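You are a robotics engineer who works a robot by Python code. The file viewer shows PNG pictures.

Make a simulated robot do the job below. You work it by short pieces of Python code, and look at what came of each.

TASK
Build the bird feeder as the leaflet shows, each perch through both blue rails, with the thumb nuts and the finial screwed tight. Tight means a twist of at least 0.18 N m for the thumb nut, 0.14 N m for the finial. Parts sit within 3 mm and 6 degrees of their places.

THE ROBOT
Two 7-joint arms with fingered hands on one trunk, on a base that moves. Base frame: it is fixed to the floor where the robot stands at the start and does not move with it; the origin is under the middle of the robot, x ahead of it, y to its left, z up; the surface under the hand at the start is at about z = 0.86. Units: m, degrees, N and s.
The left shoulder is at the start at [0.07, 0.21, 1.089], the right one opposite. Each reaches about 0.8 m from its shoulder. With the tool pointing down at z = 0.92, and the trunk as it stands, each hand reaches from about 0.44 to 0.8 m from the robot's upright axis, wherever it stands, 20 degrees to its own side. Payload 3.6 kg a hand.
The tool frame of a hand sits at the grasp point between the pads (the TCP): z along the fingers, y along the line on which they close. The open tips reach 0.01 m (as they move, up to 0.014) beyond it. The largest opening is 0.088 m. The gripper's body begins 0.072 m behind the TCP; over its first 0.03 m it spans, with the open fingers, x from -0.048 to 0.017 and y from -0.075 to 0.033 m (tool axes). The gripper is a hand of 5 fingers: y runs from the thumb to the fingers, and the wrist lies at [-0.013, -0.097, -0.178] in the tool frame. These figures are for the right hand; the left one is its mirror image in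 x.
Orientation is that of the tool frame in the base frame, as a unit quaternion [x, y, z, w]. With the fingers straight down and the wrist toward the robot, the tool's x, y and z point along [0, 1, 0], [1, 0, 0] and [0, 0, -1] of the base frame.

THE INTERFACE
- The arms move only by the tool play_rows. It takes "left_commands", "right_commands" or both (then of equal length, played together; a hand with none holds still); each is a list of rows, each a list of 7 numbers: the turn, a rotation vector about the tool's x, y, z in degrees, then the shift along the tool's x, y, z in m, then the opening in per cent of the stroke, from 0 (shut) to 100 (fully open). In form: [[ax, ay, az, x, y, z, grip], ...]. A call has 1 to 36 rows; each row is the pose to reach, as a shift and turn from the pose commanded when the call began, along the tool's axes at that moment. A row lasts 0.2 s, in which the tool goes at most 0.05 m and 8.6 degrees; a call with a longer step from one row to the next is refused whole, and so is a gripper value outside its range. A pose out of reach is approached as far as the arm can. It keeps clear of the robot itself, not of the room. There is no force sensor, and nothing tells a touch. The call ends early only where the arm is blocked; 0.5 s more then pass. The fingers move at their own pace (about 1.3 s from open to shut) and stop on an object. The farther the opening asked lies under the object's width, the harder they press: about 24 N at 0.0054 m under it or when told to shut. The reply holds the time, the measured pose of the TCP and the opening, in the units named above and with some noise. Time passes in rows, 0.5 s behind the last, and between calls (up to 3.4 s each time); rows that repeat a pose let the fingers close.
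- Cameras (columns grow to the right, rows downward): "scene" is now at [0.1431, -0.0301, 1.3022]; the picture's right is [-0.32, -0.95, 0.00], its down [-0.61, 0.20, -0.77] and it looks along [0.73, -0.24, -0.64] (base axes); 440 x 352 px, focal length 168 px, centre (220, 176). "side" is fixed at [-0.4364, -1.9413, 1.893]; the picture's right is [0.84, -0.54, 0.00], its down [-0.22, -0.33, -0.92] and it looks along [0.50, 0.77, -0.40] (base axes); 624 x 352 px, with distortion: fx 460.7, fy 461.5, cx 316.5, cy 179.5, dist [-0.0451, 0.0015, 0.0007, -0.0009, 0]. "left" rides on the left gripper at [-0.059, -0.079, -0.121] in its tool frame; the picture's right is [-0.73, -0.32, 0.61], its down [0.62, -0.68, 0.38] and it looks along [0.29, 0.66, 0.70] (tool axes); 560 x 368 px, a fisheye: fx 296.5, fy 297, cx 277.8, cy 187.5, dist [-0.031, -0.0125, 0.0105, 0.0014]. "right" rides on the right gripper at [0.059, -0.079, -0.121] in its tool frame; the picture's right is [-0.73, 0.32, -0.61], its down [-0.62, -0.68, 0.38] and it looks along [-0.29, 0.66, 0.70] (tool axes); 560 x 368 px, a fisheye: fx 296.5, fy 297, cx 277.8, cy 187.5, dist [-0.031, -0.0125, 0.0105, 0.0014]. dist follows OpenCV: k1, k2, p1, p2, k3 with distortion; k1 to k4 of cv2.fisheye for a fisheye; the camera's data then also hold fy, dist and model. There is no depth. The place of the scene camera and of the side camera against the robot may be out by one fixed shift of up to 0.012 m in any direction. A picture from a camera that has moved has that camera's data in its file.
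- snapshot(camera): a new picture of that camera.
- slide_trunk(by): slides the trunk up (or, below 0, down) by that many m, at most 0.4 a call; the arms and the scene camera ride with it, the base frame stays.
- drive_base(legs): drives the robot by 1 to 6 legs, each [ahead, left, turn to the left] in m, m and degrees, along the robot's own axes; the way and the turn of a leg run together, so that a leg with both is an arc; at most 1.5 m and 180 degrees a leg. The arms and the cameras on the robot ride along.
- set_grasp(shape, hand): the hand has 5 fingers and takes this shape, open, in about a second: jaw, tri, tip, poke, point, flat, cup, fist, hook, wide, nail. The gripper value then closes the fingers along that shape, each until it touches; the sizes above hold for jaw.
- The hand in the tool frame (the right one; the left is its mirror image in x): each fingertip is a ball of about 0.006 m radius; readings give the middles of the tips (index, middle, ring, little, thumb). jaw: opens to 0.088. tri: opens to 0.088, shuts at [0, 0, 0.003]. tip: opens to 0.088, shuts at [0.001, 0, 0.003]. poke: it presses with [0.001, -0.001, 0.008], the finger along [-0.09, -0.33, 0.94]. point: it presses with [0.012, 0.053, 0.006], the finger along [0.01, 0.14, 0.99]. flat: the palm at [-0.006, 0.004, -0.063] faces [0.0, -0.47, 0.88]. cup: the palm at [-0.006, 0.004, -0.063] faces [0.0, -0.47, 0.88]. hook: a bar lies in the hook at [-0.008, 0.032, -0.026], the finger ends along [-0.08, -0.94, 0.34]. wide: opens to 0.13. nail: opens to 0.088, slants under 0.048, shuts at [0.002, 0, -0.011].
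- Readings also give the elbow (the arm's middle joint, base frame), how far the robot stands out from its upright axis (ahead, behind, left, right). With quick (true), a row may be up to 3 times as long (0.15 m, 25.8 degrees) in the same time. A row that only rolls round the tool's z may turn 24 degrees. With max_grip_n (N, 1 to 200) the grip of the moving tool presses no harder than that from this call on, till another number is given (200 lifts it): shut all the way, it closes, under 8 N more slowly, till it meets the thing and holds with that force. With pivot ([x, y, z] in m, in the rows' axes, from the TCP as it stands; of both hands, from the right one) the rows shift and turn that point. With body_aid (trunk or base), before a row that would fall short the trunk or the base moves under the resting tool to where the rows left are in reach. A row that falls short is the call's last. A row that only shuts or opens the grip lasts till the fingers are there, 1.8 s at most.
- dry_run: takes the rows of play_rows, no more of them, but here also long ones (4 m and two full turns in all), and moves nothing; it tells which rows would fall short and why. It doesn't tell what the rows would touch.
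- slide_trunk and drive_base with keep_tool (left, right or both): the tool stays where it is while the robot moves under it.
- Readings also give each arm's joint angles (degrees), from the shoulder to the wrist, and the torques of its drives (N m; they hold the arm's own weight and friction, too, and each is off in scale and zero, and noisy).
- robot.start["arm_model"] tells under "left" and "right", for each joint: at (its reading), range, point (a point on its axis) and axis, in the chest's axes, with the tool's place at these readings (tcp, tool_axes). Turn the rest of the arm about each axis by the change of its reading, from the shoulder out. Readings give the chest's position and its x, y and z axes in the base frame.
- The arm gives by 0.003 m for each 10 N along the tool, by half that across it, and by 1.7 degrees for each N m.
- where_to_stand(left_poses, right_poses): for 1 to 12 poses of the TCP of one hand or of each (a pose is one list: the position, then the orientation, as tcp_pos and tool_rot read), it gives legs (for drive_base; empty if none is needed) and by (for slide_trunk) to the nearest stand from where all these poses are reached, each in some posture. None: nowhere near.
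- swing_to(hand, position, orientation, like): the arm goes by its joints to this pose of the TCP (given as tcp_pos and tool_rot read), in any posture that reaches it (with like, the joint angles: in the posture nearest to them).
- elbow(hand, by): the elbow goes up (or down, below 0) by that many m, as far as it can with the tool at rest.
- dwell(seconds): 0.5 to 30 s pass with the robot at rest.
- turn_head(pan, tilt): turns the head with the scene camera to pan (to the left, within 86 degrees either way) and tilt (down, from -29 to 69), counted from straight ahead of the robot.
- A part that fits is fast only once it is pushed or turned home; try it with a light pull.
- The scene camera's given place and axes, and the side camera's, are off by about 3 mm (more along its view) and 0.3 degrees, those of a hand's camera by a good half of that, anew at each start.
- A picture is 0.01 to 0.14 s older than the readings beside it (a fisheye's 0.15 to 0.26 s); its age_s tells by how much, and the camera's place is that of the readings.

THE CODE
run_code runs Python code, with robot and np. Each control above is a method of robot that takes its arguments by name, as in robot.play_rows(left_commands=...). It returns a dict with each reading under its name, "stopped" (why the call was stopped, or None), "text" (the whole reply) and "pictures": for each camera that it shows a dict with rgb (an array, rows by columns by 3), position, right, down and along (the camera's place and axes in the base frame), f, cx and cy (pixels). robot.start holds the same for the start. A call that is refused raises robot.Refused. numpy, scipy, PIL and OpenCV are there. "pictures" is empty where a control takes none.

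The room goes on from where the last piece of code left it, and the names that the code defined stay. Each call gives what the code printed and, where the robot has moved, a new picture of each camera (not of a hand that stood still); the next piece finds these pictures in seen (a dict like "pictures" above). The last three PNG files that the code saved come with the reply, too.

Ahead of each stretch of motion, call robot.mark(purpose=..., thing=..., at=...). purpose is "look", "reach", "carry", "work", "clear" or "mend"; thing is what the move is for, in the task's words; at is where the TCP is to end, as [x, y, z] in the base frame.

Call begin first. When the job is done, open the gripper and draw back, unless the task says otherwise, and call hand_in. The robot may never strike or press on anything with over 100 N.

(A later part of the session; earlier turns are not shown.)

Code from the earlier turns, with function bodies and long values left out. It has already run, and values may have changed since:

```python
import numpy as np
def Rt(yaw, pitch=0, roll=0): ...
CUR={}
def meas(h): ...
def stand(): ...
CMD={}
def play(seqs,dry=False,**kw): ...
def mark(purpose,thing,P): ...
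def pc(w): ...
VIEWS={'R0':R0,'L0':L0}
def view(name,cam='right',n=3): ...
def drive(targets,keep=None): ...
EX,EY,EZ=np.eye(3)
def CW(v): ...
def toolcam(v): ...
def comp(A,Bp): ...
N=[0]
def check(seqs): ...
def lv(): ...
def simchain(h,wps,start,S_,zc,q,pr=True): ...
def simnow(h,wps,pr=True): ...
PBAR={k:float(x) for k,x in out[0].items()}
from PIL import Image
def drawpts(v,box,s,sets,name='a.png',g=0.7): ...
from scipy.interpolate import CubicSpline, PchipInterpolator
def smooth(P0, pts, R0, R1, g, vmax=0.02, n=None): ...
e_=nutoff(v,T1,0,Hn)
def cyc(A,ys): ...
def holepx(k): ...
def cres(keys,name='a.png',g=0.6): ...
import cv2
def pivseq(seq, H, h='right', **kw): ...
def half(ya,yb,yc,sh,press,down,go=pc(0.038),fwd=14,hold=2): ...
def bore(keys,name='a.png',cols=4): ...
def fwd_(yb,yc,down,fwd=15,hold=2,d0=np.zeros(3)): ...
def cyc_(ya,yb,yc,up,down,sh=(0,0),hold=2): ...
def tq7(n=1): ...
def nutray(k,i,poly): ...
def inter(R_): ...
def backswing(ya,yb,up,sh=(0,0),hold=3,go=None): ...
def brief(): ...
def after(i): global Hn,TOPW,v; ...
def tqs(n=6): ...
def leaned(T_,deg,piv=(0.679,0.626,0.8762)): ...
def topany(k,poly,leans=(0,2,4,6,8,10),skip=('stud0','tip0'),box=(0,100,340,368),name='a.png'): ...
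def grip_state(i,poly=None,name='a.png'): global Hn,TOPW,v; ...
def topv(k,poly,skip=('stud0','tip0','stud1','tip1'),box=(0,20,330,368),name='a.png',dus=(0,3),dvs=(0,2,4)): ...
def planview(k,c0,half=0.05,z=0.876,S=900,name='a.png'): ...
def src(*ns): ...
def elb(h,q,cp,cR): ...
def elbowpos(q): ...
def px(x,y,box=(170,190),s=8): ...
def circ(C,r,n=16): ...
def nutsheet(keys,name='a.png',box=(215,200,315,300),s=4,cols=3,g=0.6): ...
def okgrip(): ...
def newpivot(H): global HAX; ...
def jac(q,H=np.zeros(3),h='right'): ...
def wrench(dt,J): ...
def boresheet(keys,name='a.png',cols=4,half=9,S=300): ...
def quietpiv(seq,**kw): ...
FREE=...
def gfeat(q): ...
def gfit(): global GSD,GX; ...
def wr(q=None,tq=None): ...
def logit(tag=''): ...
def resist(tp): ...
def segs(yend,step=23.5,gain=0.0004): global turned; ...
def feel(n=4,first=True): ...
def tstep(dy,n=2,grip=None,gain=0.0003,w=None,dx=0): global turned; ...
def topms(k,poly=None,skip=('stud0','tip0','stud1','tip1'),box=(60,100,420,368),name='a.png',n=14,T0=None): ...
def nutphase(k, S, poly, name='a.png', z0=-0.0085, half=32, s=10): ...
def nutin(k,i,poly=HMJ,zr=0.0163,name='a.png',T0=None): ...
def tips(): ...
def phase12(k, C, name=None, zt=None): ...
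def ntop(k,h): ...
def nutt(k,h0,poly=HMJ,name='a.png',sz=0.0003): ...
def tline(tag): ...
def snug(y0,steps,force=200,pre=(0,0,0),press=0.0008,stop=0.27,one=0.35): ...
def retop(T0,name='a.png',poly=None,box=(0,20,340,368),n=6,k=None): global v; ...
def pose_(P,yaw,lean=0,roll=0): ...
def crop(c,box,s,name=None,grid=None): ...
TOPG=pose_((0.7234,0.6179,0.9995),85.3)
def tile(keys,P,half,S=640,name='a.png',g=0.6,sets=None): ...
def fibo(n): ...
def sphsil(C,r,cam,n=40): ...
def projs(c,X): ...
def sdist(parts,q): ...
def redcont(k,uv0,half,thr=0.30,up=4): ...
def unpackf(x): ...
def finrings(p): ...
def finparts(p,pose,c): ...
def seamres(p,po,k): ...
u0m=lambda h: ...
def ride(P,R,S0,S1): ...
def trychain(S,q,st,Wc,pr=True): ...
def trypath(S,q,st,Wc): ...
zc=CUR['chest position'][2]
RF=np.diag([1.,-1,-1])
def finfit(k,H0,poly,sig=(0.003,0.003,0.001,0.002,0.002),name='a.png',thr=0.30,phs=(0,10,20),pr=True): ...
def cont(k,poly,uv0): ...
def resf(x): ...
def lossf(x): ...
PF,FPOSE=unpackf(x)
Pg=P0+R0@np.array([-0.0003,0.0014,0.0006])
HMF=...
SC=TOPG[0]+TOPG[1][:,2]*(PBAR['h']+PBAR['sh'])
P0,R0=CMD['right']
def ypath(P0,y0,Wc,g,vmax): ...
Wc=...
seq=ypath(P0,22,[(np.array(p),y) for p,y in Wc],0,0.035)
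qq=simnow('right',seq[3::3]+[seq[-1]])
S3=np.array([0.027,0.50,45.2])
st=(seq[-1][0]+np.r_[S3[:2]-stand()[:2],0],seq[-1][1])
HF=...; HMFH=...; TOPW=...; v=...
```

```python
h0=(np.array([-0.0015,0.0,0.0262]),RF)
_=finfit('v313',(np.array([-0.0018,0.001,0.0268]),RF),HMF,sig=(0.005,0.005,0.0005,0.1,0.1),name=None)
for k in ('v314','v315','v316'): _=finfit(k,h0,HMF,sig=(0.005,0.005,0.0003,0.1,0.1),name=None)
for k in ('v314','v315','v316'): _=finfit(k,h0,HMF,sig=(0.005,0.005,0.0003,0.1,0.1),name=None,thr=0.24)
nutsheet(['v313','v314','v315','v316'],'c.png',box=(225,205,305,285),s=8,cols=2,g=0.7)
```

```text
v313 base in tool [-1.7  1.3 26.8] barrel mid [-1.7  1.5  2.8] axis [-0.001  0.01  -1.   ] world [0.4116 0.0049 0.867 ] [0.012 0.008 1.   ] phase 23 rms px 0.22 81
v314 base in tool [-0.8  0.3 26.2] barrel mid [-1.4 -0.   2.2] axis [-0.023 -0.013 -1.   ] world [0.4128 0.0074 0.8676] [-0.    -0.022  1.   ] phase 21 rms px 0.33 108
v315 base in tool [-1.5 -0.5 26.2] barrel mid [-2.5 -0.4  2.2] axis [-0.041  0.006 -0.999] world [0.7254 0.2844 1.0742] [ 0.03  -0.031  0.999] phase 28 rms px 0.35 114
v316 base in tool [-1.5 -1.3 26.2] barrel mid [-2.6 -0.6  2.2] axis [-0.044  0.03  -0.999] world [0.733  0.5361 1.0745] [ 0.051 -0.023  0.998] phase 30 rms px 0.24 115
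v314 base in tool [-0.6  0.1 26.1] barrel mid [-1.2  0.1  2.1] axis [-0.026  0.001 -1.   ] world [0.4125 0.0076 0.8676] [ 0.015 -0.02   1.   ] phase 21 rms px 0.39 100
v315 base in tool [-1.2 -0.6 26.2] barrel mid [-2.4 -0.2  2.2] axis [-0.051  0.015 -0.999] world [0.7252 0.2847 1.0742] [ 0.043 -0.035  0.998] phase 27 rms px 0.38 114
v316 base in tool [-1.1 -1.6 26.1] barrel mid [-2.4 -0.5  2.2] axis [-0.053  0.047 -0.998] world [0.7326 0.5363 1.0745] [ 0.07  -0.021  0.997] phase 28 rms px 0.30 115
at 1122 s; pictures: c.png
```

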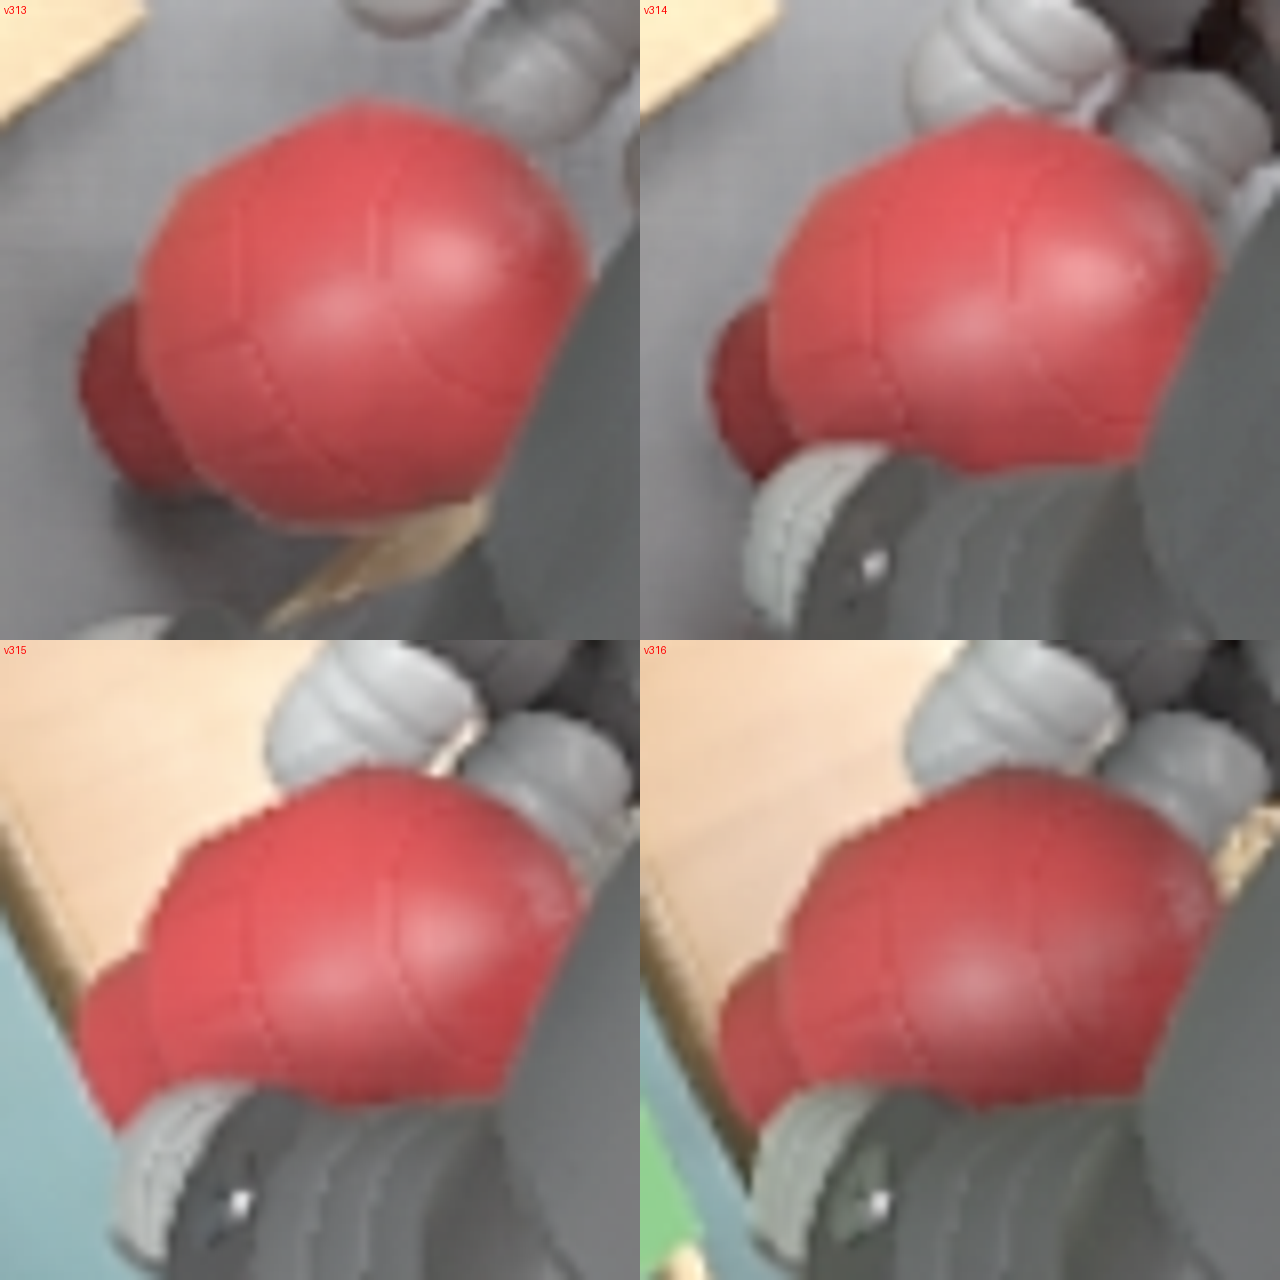

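```python
def sctip(T_): return T_[0]+T_[1][:,2]*(PBAR['h']+PBAR['sh'])
TOPG=pose_((0.7230,0.6145,1.0),85.4); SC=sctip(TOPW); HB=np.array([-0.0015,-0.001,0.0262]); R1=Rt(95); Pt=SC+[0,0,0.014]-R1@HB
P0,R0=CMD['right']; seq=smooth(P0,[(0.727,0.58,1.095),Pt+[0,-0.004,0.012],Pt],R0,R1,0,vmax=0.02)
print(len(seq)); check({'right':seq}); play({'right':seq+[seq[-1]]*2})
def finchk(H0=None,sig=(0.005,0.005,0.0003,0.06,0.06),new=True,T0=None):
    global v,HF,TOPW,e_
    if new: N[0]+=1; v=lv(); view(v,'right',6)
    HF=finfit(v,H0 or (HB,RF),HMF,sig=sig,name=None)
    TOPW=retop(T0 or TOPG,poly=HMFH,k=v,name='b.png',box=(40,40,340,368),n=5); W=comp(toolcam(v),HF); e_=W[0]-sctip(TOPW); print('   base from stud tip',np.round(e_*1000,2))
    c=CW(v); S=sctip(TOPW); drawpts(v,(205,225,285,295),12,[(c,circ(S-[0,0,PBAR['sh']],PBAR['sr']),(0,160,0)),(c,circ(S,PBAR['sr']),(0,0,255)),(c,circ(W[0],PF['rn'],24),(255,255,0))],'a.png',g=1.0)
finchk()
```

```text
13
right P [0.7211 0.6166 1.0622] ypr [94.83  0.    0.  ] err mm [-0.1  2.3 -0.7] open 0.0215 
   q [48.3, 59.4, -42.1, 68.7, 97.1, -68.4, -54.4] tq [12.28, 6.21, 5.04, 1.75, 0.36, 0.21, 0.1] elbow [0.516 0.328 1.243] clear {'leaf': 0.118}
   stand [ 0.038  0.498 45.3  ] chest z 1.3413 t 1125.2
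v317 base in tool [-3.2 -0.2 26.2] barrel mid [-3.  -0.3  2.2] axis [ 0.009 -0.006 -1.   ] world [0.7257 0.6171 1.0368] [-0.009 -0.007  1.   ] phase 6 rms px 0.26 115
v317 good 0.95 [0.7236 0.6159 1.0007] yaw 85.4 lean 0.4 roll 0.4 stud0 [0.7168 0.5409 1.0239] stud1 [0.7297 0.691  1.025 ]
   base from stud tip [ 2.21  1.34 13.63]
at 1125 s; pictures: scene, right, side, b.png, a.png
```

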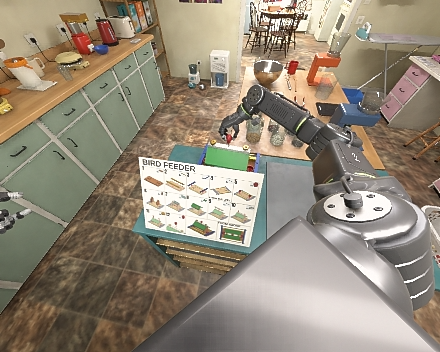

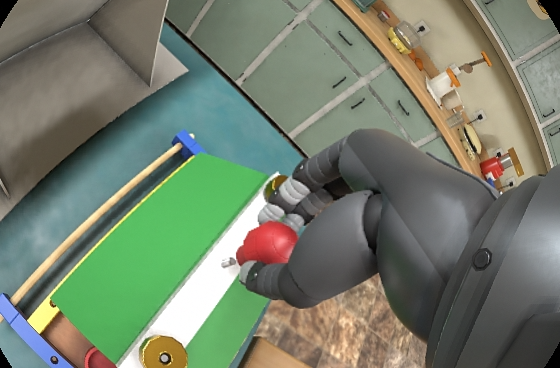

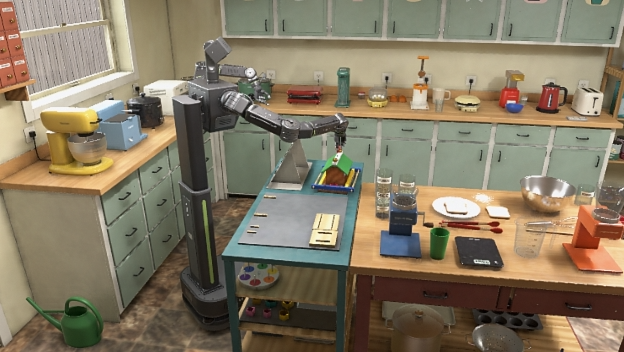

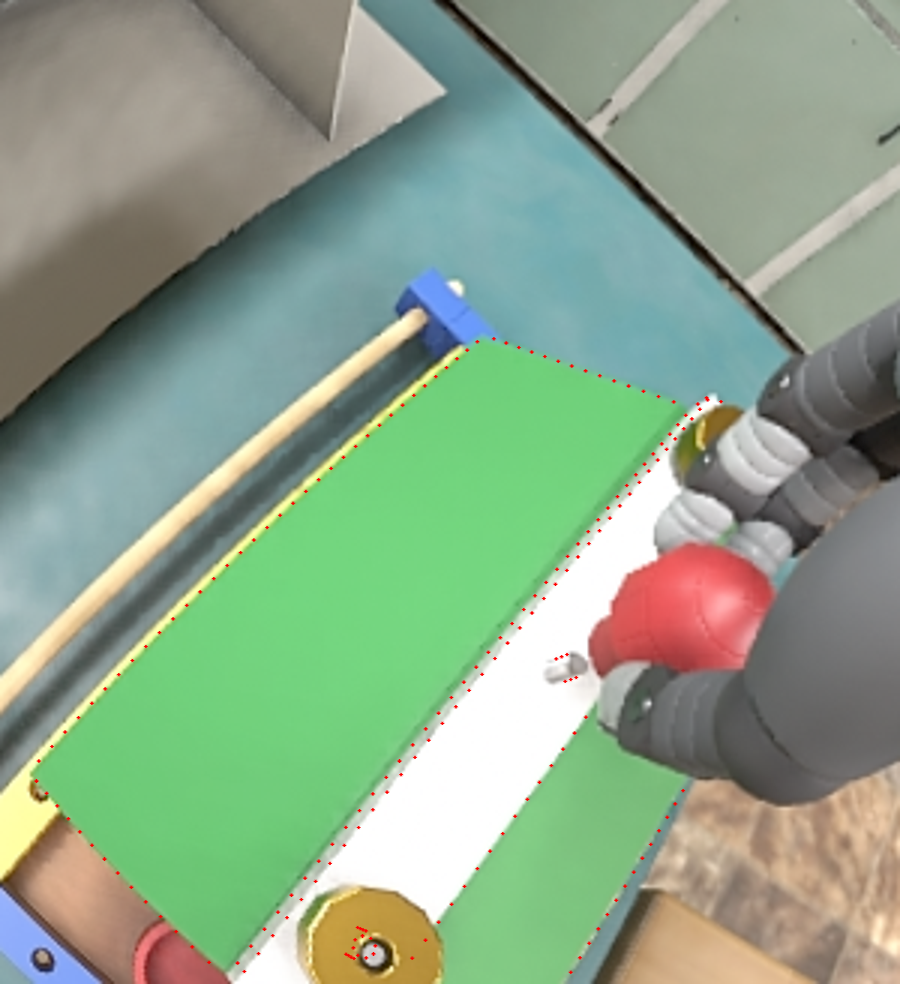

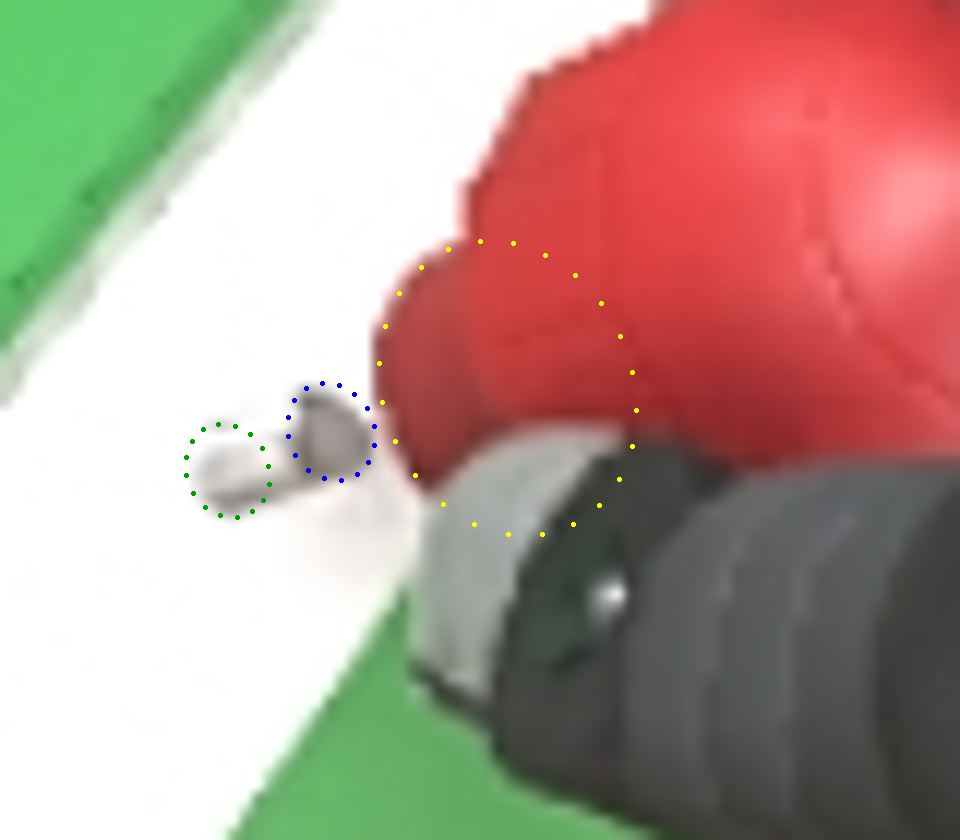

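```python
def sheet2(keys,box,s,name='c.png',ch=None,cols=2):
    ims=[]
    for k in keys:
        a=crop(VIEWS[k],box,s).astype(float)
        if ch: 
            r=a[...,0]; hp=r-cv2.GaussianBlur(r,(0,0),s*1.5); a=np.repeat(np.clip(128+hp*9,0,255)[...,None],3,2)
        a=a.astype(np.uint8).copy()
        for x_ in range(0,a.shape[1],10*s): a[::4,x_]=(0,255,255)
        for y_ in range(0,a.shape[0],10*s): a[y_,::4]=(0,255,255)
        ims.append(a)
    return np.hstack(ims)
Image.fromarray(np.vstack([sheet2(['v316','v317'],(230,210,300,280),9),sheet2(['v316','v317'],(230,210,300,280),9,ch=1)])).save('c.png'); print(tips())
```

```text
[[  5.5  16.1   3. ]
 [ -9.   16.6   3.5]
 [-22.3  11.7  -0.3]
 [-35.4  12.9 -10.5]
 [ -0.3 -18.3   1.8]]
at 1125 s; pictures: c.png
```

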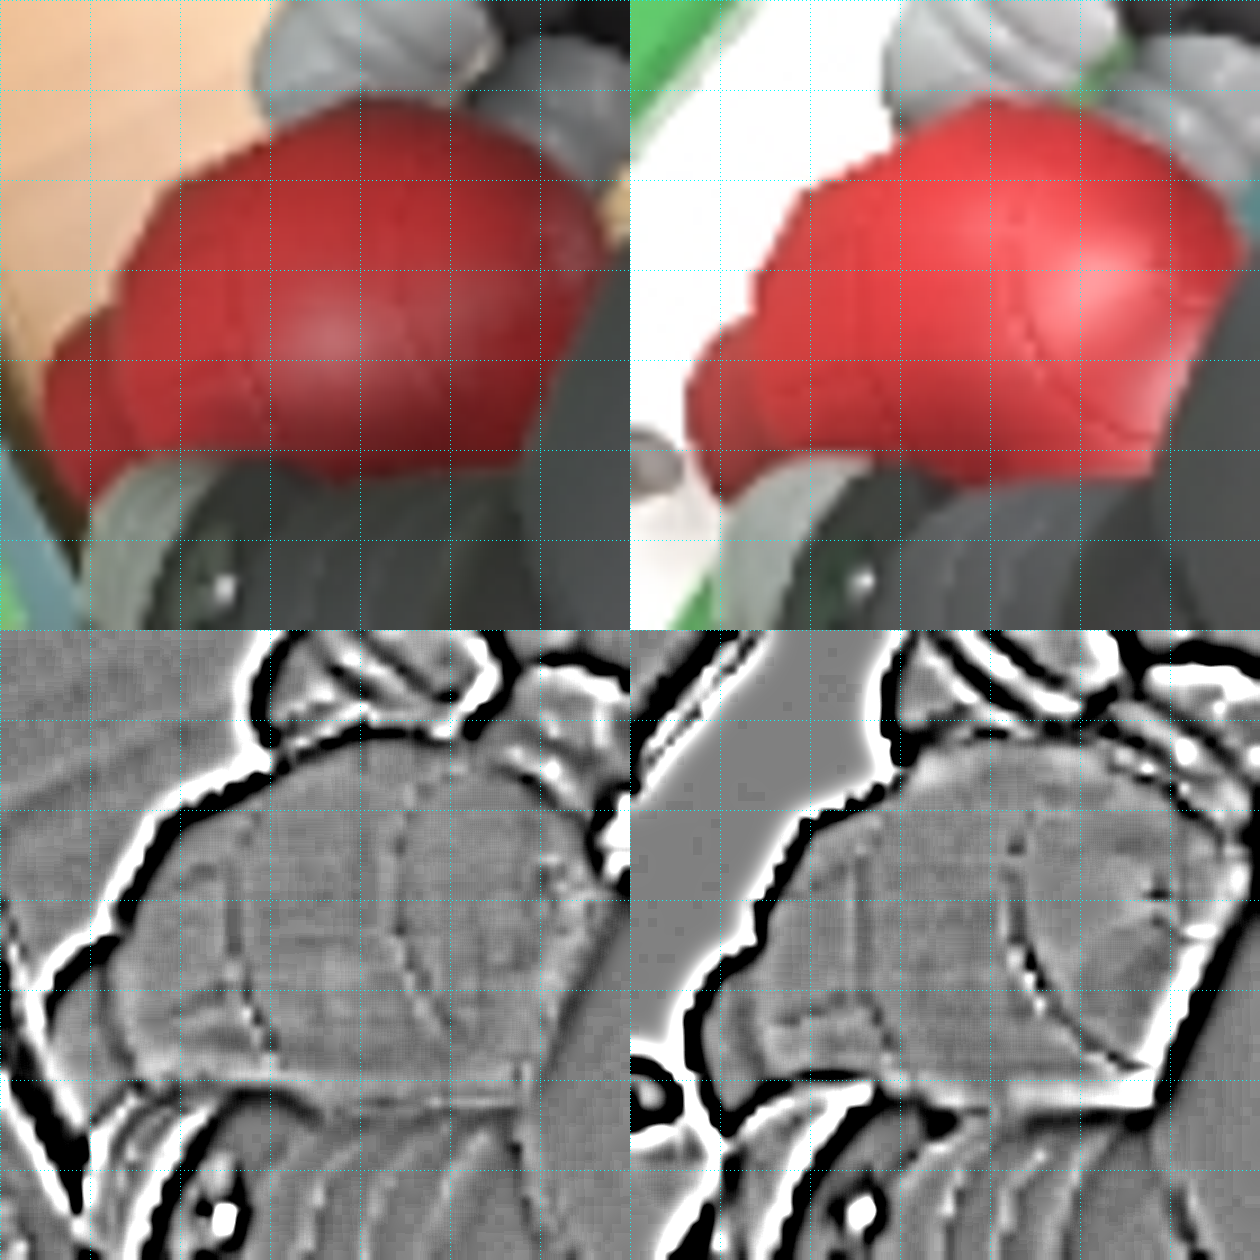

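```python
HB=np.array([-0.0029,-0.0004,0.0262]); P0,R0=CMD['right']; d=np.array([-0.0018,-0.0012,-0.0106])
seq=[(P0+d*np.array([a,a,b]),R0,0) for a,b in ((0.6,0.25),(1,0.6),(1,0.9),(1,1),(1,1),(1,1))]
play({'right':seq}); FREE.append((CUR['right_joint angles'],CUR['right_joint torques'])); finchk()
```

```text
right P [0.7195 0.6148 1.052 ] ypr [94.68  0.04 -0.11] err mm [ 0.1  1.7 -0.3] open 0.0215 
   q [47.0, 59.2, -42.0, 68.5, 97.2, -67.3, -55.2] tq [11.41, 7.1, 5.13, 2.03, 0.41, 0.3, 0.14] elbow [0.512 0.328 1.239] clear {'leaf': 0.114}
   stand [ 0.038  0.498 45.3  ] chest z 1.3413 t 1126.5
v318 base in tool [-3.2 -0.3 26.2] barrel mid [-3.  -0.3  2.2] axis [ 0.01  -0.001 -1.   ] world [0.7246 0.6157 1.0247] [-0.012 -0.001  1.   ] phase 6 rms px 0.27 115
v318 good 0.94 [0.7239 0.6152 0.9988] yaw 85.4 lean 0.4 roll 0.7 stud0 [0.7171 0.54   1.0216] stud1 [0.73   0.6902 1.0235]
   base from stud tip [0.84 0.77 3.38]
at 1127 s; pictures: scene, right, side, b.png, a.png
```

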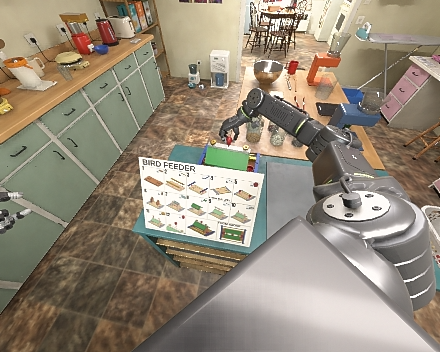

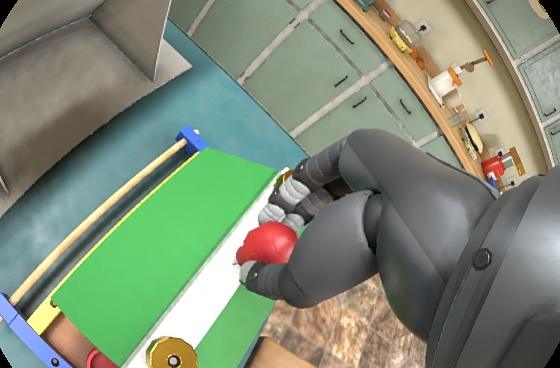

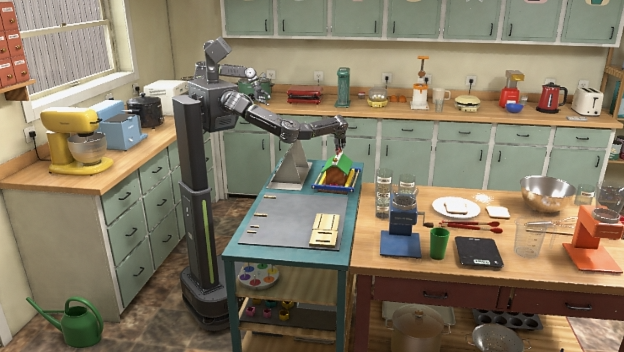

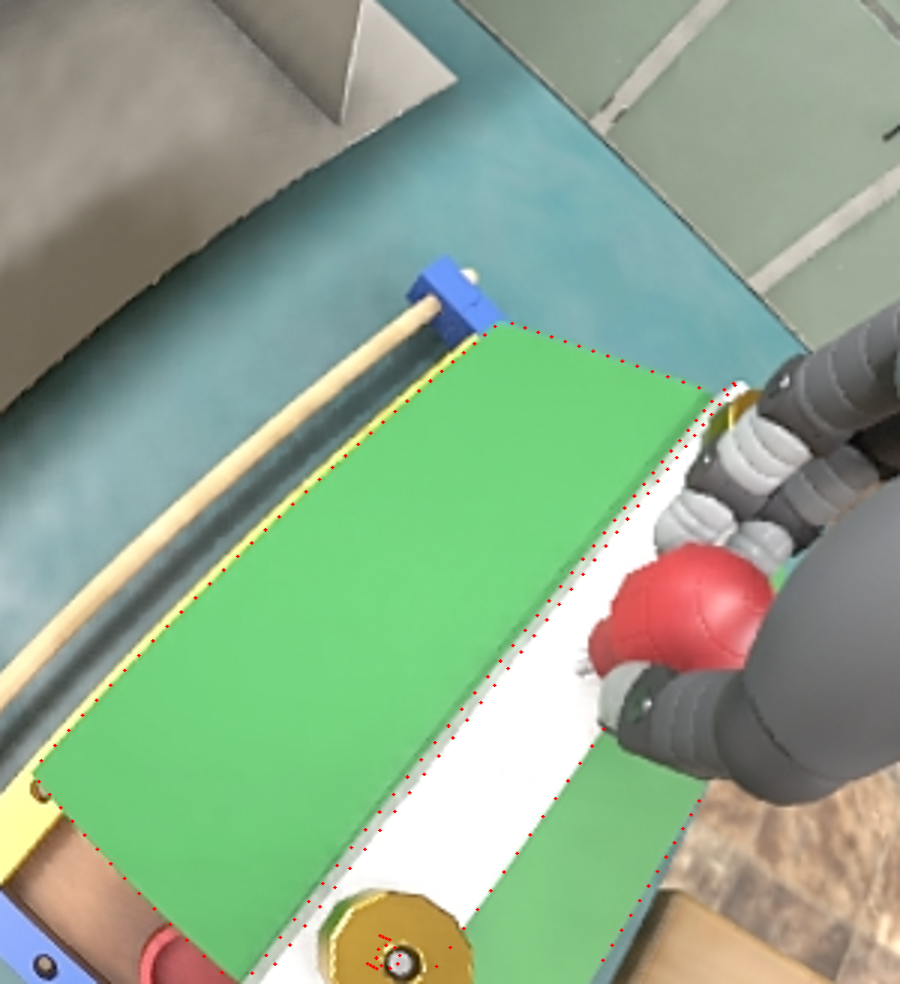

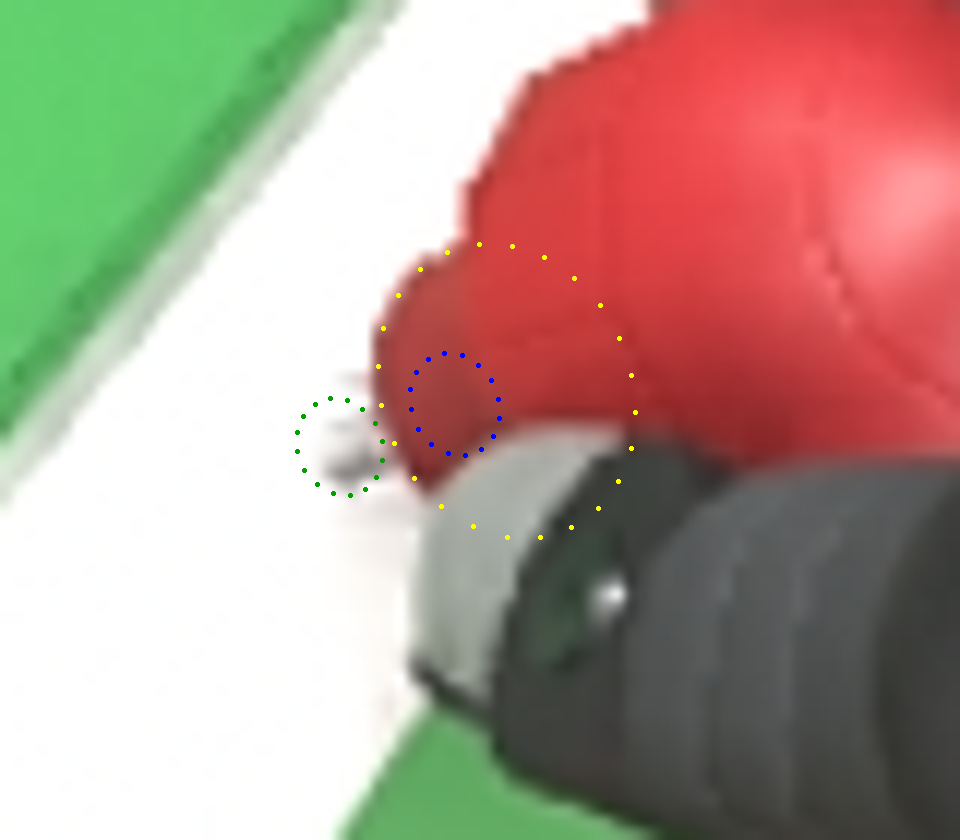

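```python
P0,R0=CMD['right']; d=np.array([-0.0006,-0.0006,-0.0074])
seq=[(P0+d*np.array([a,a,b]),R0,0) for a,b in ((0.8,0.12),(1,0.32),(1,0.55),(1,0.78),(1,0.95),(1,1),(1,1))]
play({'right':seq}); print(np.round(wr()[0],2),tips()[[0,1,4]]); finchk(sig=(0.005,0.005,0.002,0.06,0.06))
```

```text
right P [0.7189 0.6136 1.0456] ypr [94.68  0.04 -0.11] err mm [0.  1.1 0.7] open 0.0217 
   q [46.1, 59.2, -41.9, 68.5, 97.4, -66.6, -55.7] tq [11.73, 6.87, 5.14, 1.97, 0.4, 0.23, 0.08] elbow [0.515 0.326 1.238] clear {'leaf': 0.112}
   stand [ 0.038  0.498 45.3  ] chest z 1.3413 t 1128.0
[ 0.07 -0.04 -0.13 -0.06] [[  5.5  16.1   3. ]
 [ -9.   16.6   3.5]
 [ -0.3 -18.3   1.8]]
v319 base in tool [-3.4  0.1 26.7] barrel mid [-3.2  0.   2.7] axis [ 0.008 -0.003 -1.   ] world [0.7237 0.6143 1.0189] [-0.007 -0.004  1.   ] phase 6 rms px 0.26 115
v319 good 0.91 [0.7238 0.6148 1.    ] yaw 85.5 lean 0.3 roll 0.9 stud0 [0.7171 0.5395 1.0226] stud1 [0.7298 0.6897 1.0249]
   base from stud tip [ 0.03 -0.1  -3.64]
at 1128 s; pictures: scene, right, side, b.png, a.png
```

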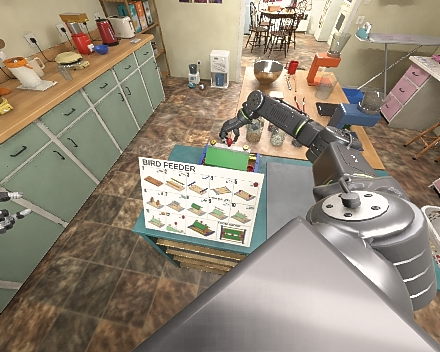

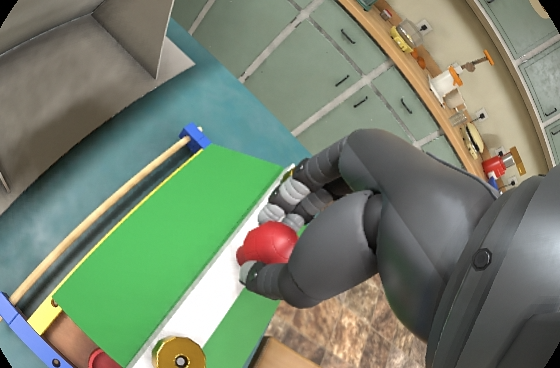

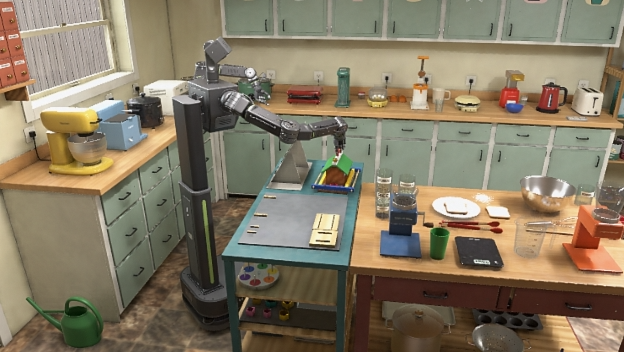

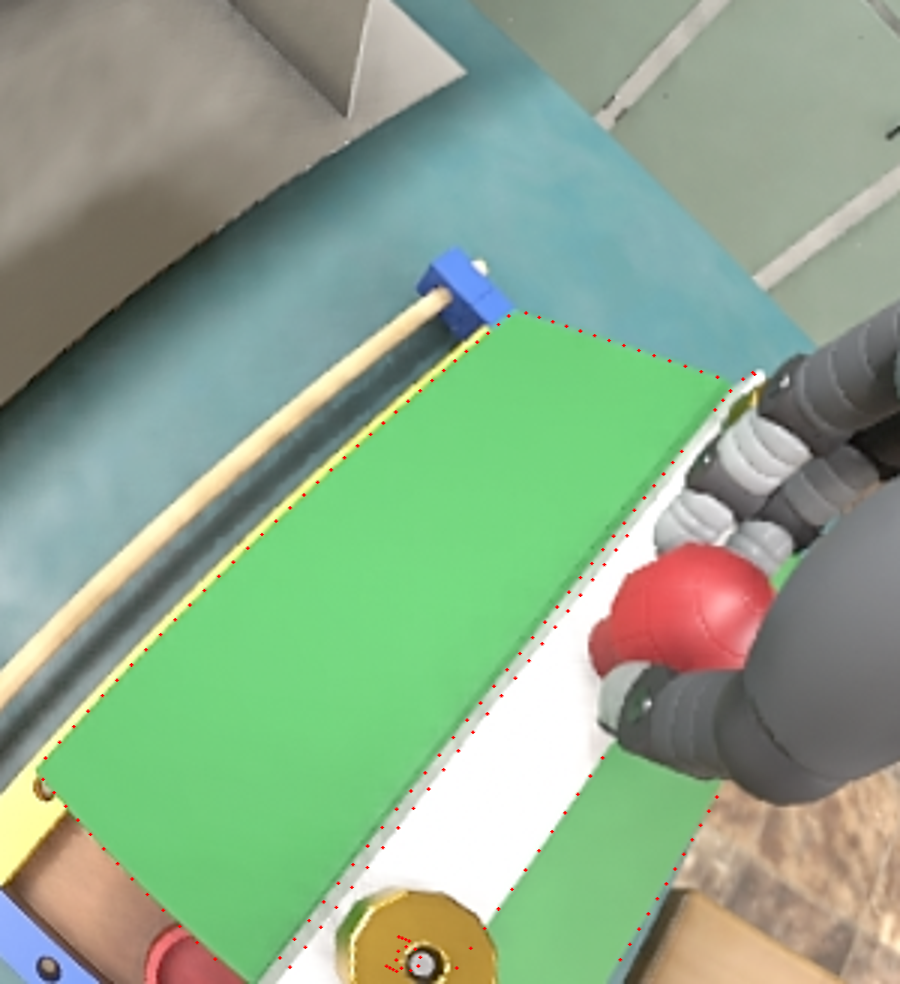

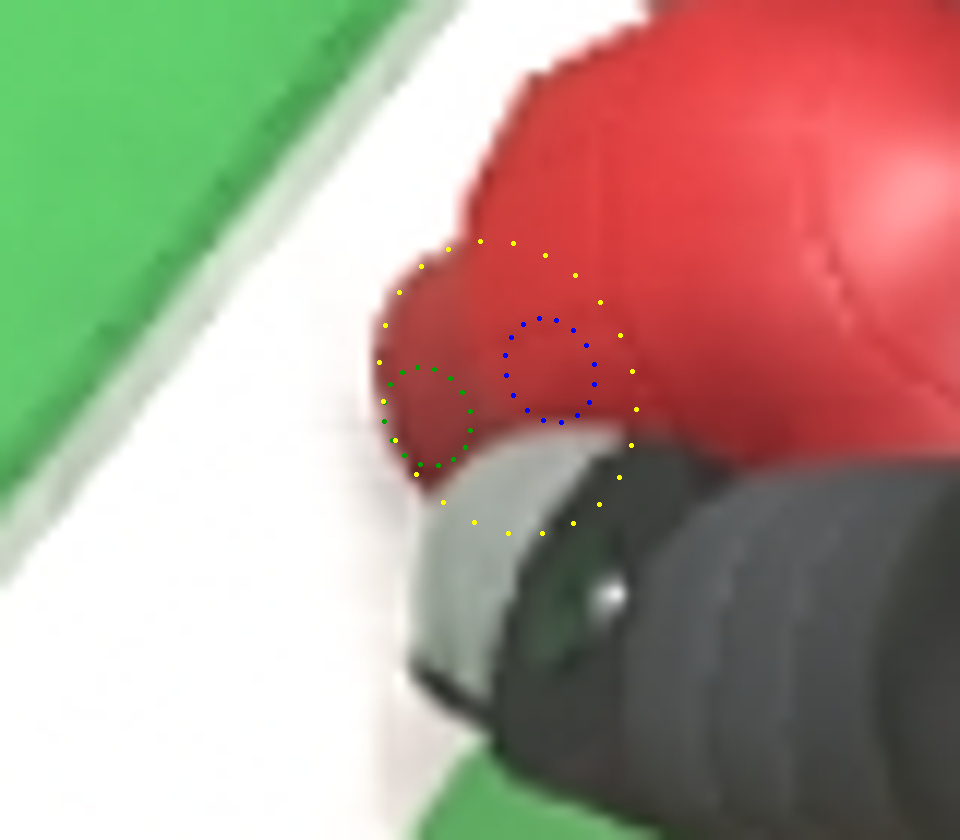

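```python
FREE.append((CUR['right_joint angles'],CUR['right_joint torques'])); r=gfit()
HAX=np.array([-0.003,-0.0002,0]); dn=0
for i in range(5):
    quietpiv([(95,0,-EZ*0.0014)]); dn+=1.4; w=wr()[0]; print(dn,np.round(w,2),CUR['right_opening'],np.round(meas('right')[0],4))
    if w[2]>1.8: break
finchk(sig=(0.005,0.005,0.002,0.06,0.06))
```

```text
[17.691 23.072  0.011  0.44   0.508 -0.408 -0.52  -0.152  0.041  0.018  0.12 ] 
res sd [0.465 0.437 0.354 0.233 0.088 0.05  0.034]
1.4 [ 0.57 -1.15  0.88  0.02] 0.0216 [0.7181 0.6135 1.0431]
2.8 [ 2.04 -1.71  2.17  0.03] 0.0212 [0.7182 0.6131 1.042 ]
v320 base in tool [-4.7  1.  26.4] barrel mid [-3.2  0.6  2.5] axis [ 0.064 -0.02  -0.998] world [0.723  0.6157 1.0157] [-0.062 -0.027  0.998] phase 5 rms px 0.96 111
v320 good 0.85 [0.7223 0.6161 1.0014] yaw 85.0 lean -0.2 roll -0.9 stud0 [0.7152 0.5416 1.0263] stud1 [0.7293 0.6917 1.024 ]
   base from stud tip [ 0.65 -0.8  -8.28]
at 1130 s; pictures: scene, right, side, b.png, a.png
```

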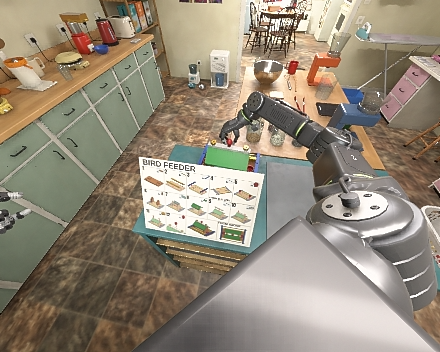

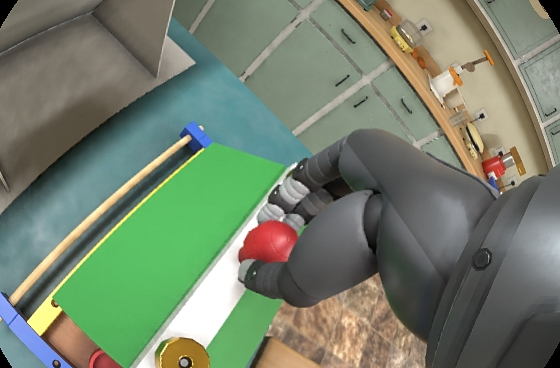

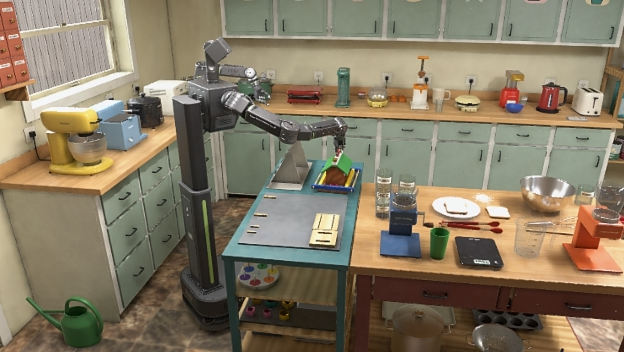

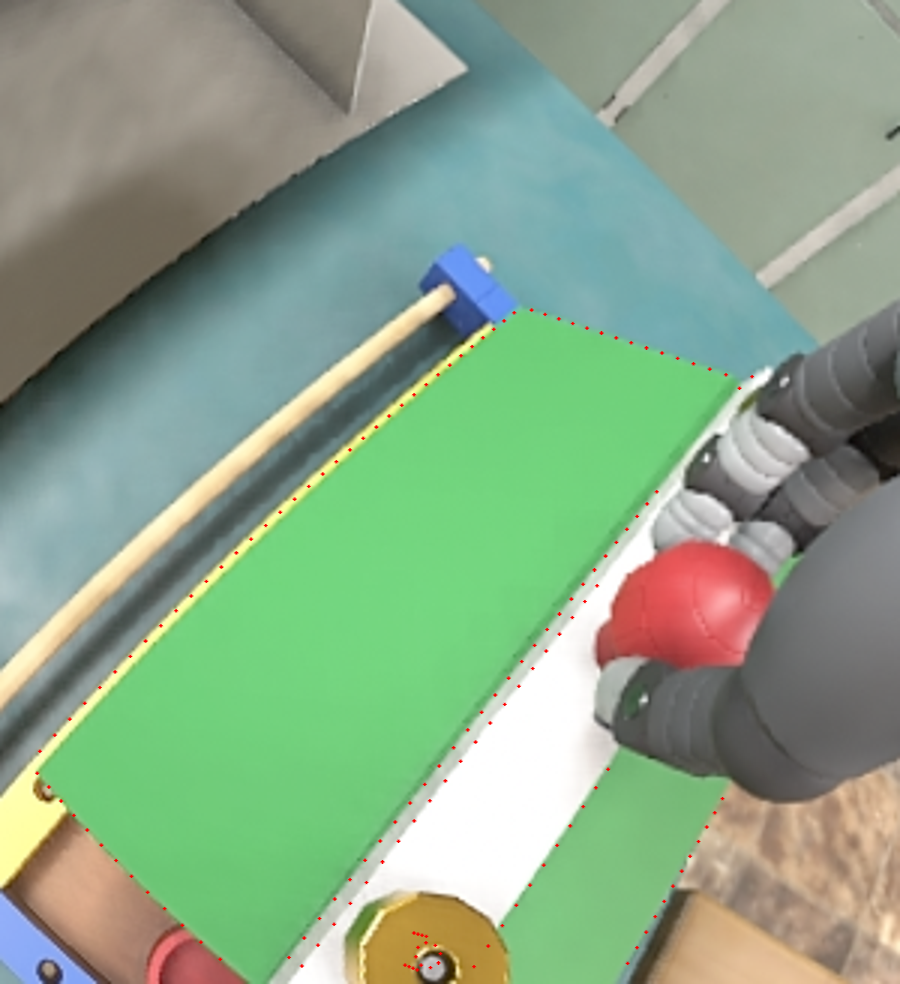

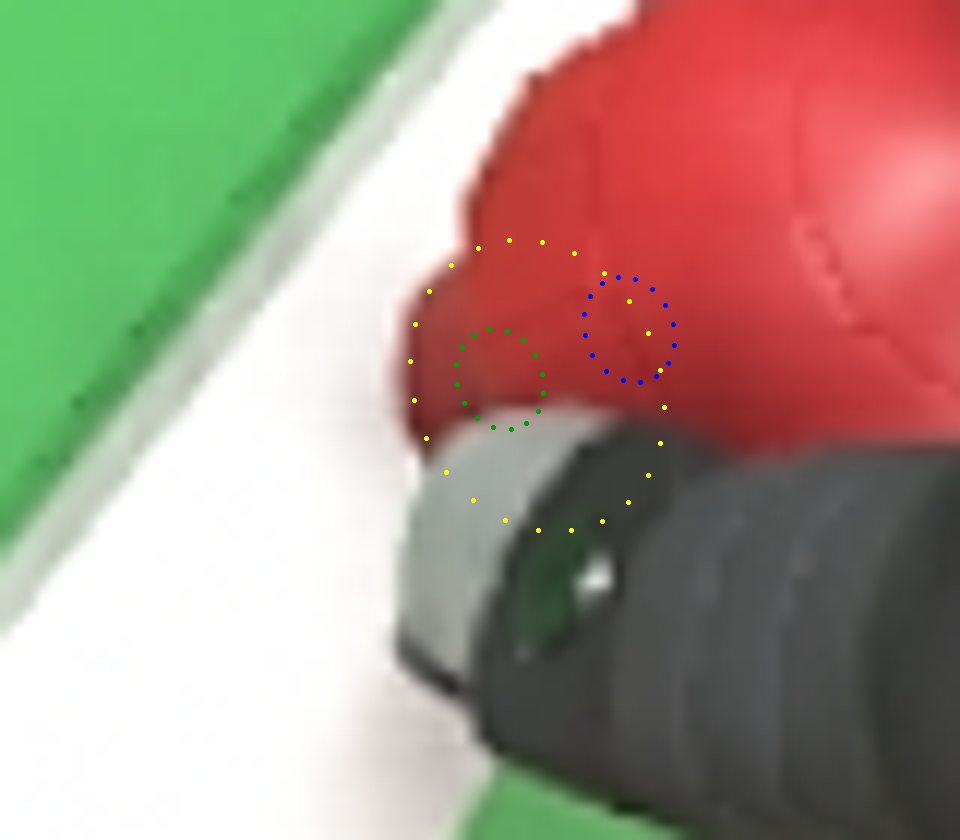

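```python
d=np.array([0.0012,0.0009,0]); quietpiv([(95,0,d*0.6),(95,0,d),(95,0,d),(95,0,d)]); print(np.round(wr()[0],2),CUR['right_opening'],np.round(meas('right')[0],4),tips()[[0,1,4]])
finchk(sig=(0.005,0.005,0.001,0.06,0.06),T0=pose_((0.7238,0.6148,1.0),85.4))
Image.fromarray(sheet2(['v319','v320',v],(230,210,300,280),6)).save('c.png')
```

```text
[-0.9  -0.37  2.32 -0.02] 0.0206 [0.719  0.6142 1.0435] [[  3.7  16.3   3.2]
 [ -8.6  17.6   3.7]
 [  0.4 -16.9   2.3]]
v321 base in tool [-3.6  0.3 26.2] barrel mid [-3.7  0.5  2.2] axis [-0.002  0.009 -1.   ] world [0.7226 0.6165 1.0158] [0.002 0.01  1.   ] phase 6 rms px 1.36 116
v321 good 0.92 [0.7227 0.6165 1.0001] yaw 85.6 lean 0.3 roll 0.6 stud0 [0.7161 0.5413 1.023 ] stud1 [0.7286 0.6915 1.0247]
   base from stud tip [ 0.04  0.2  -6.81]
at 1131 s; pictures: scene, side, b.png, a.png, c.png
```

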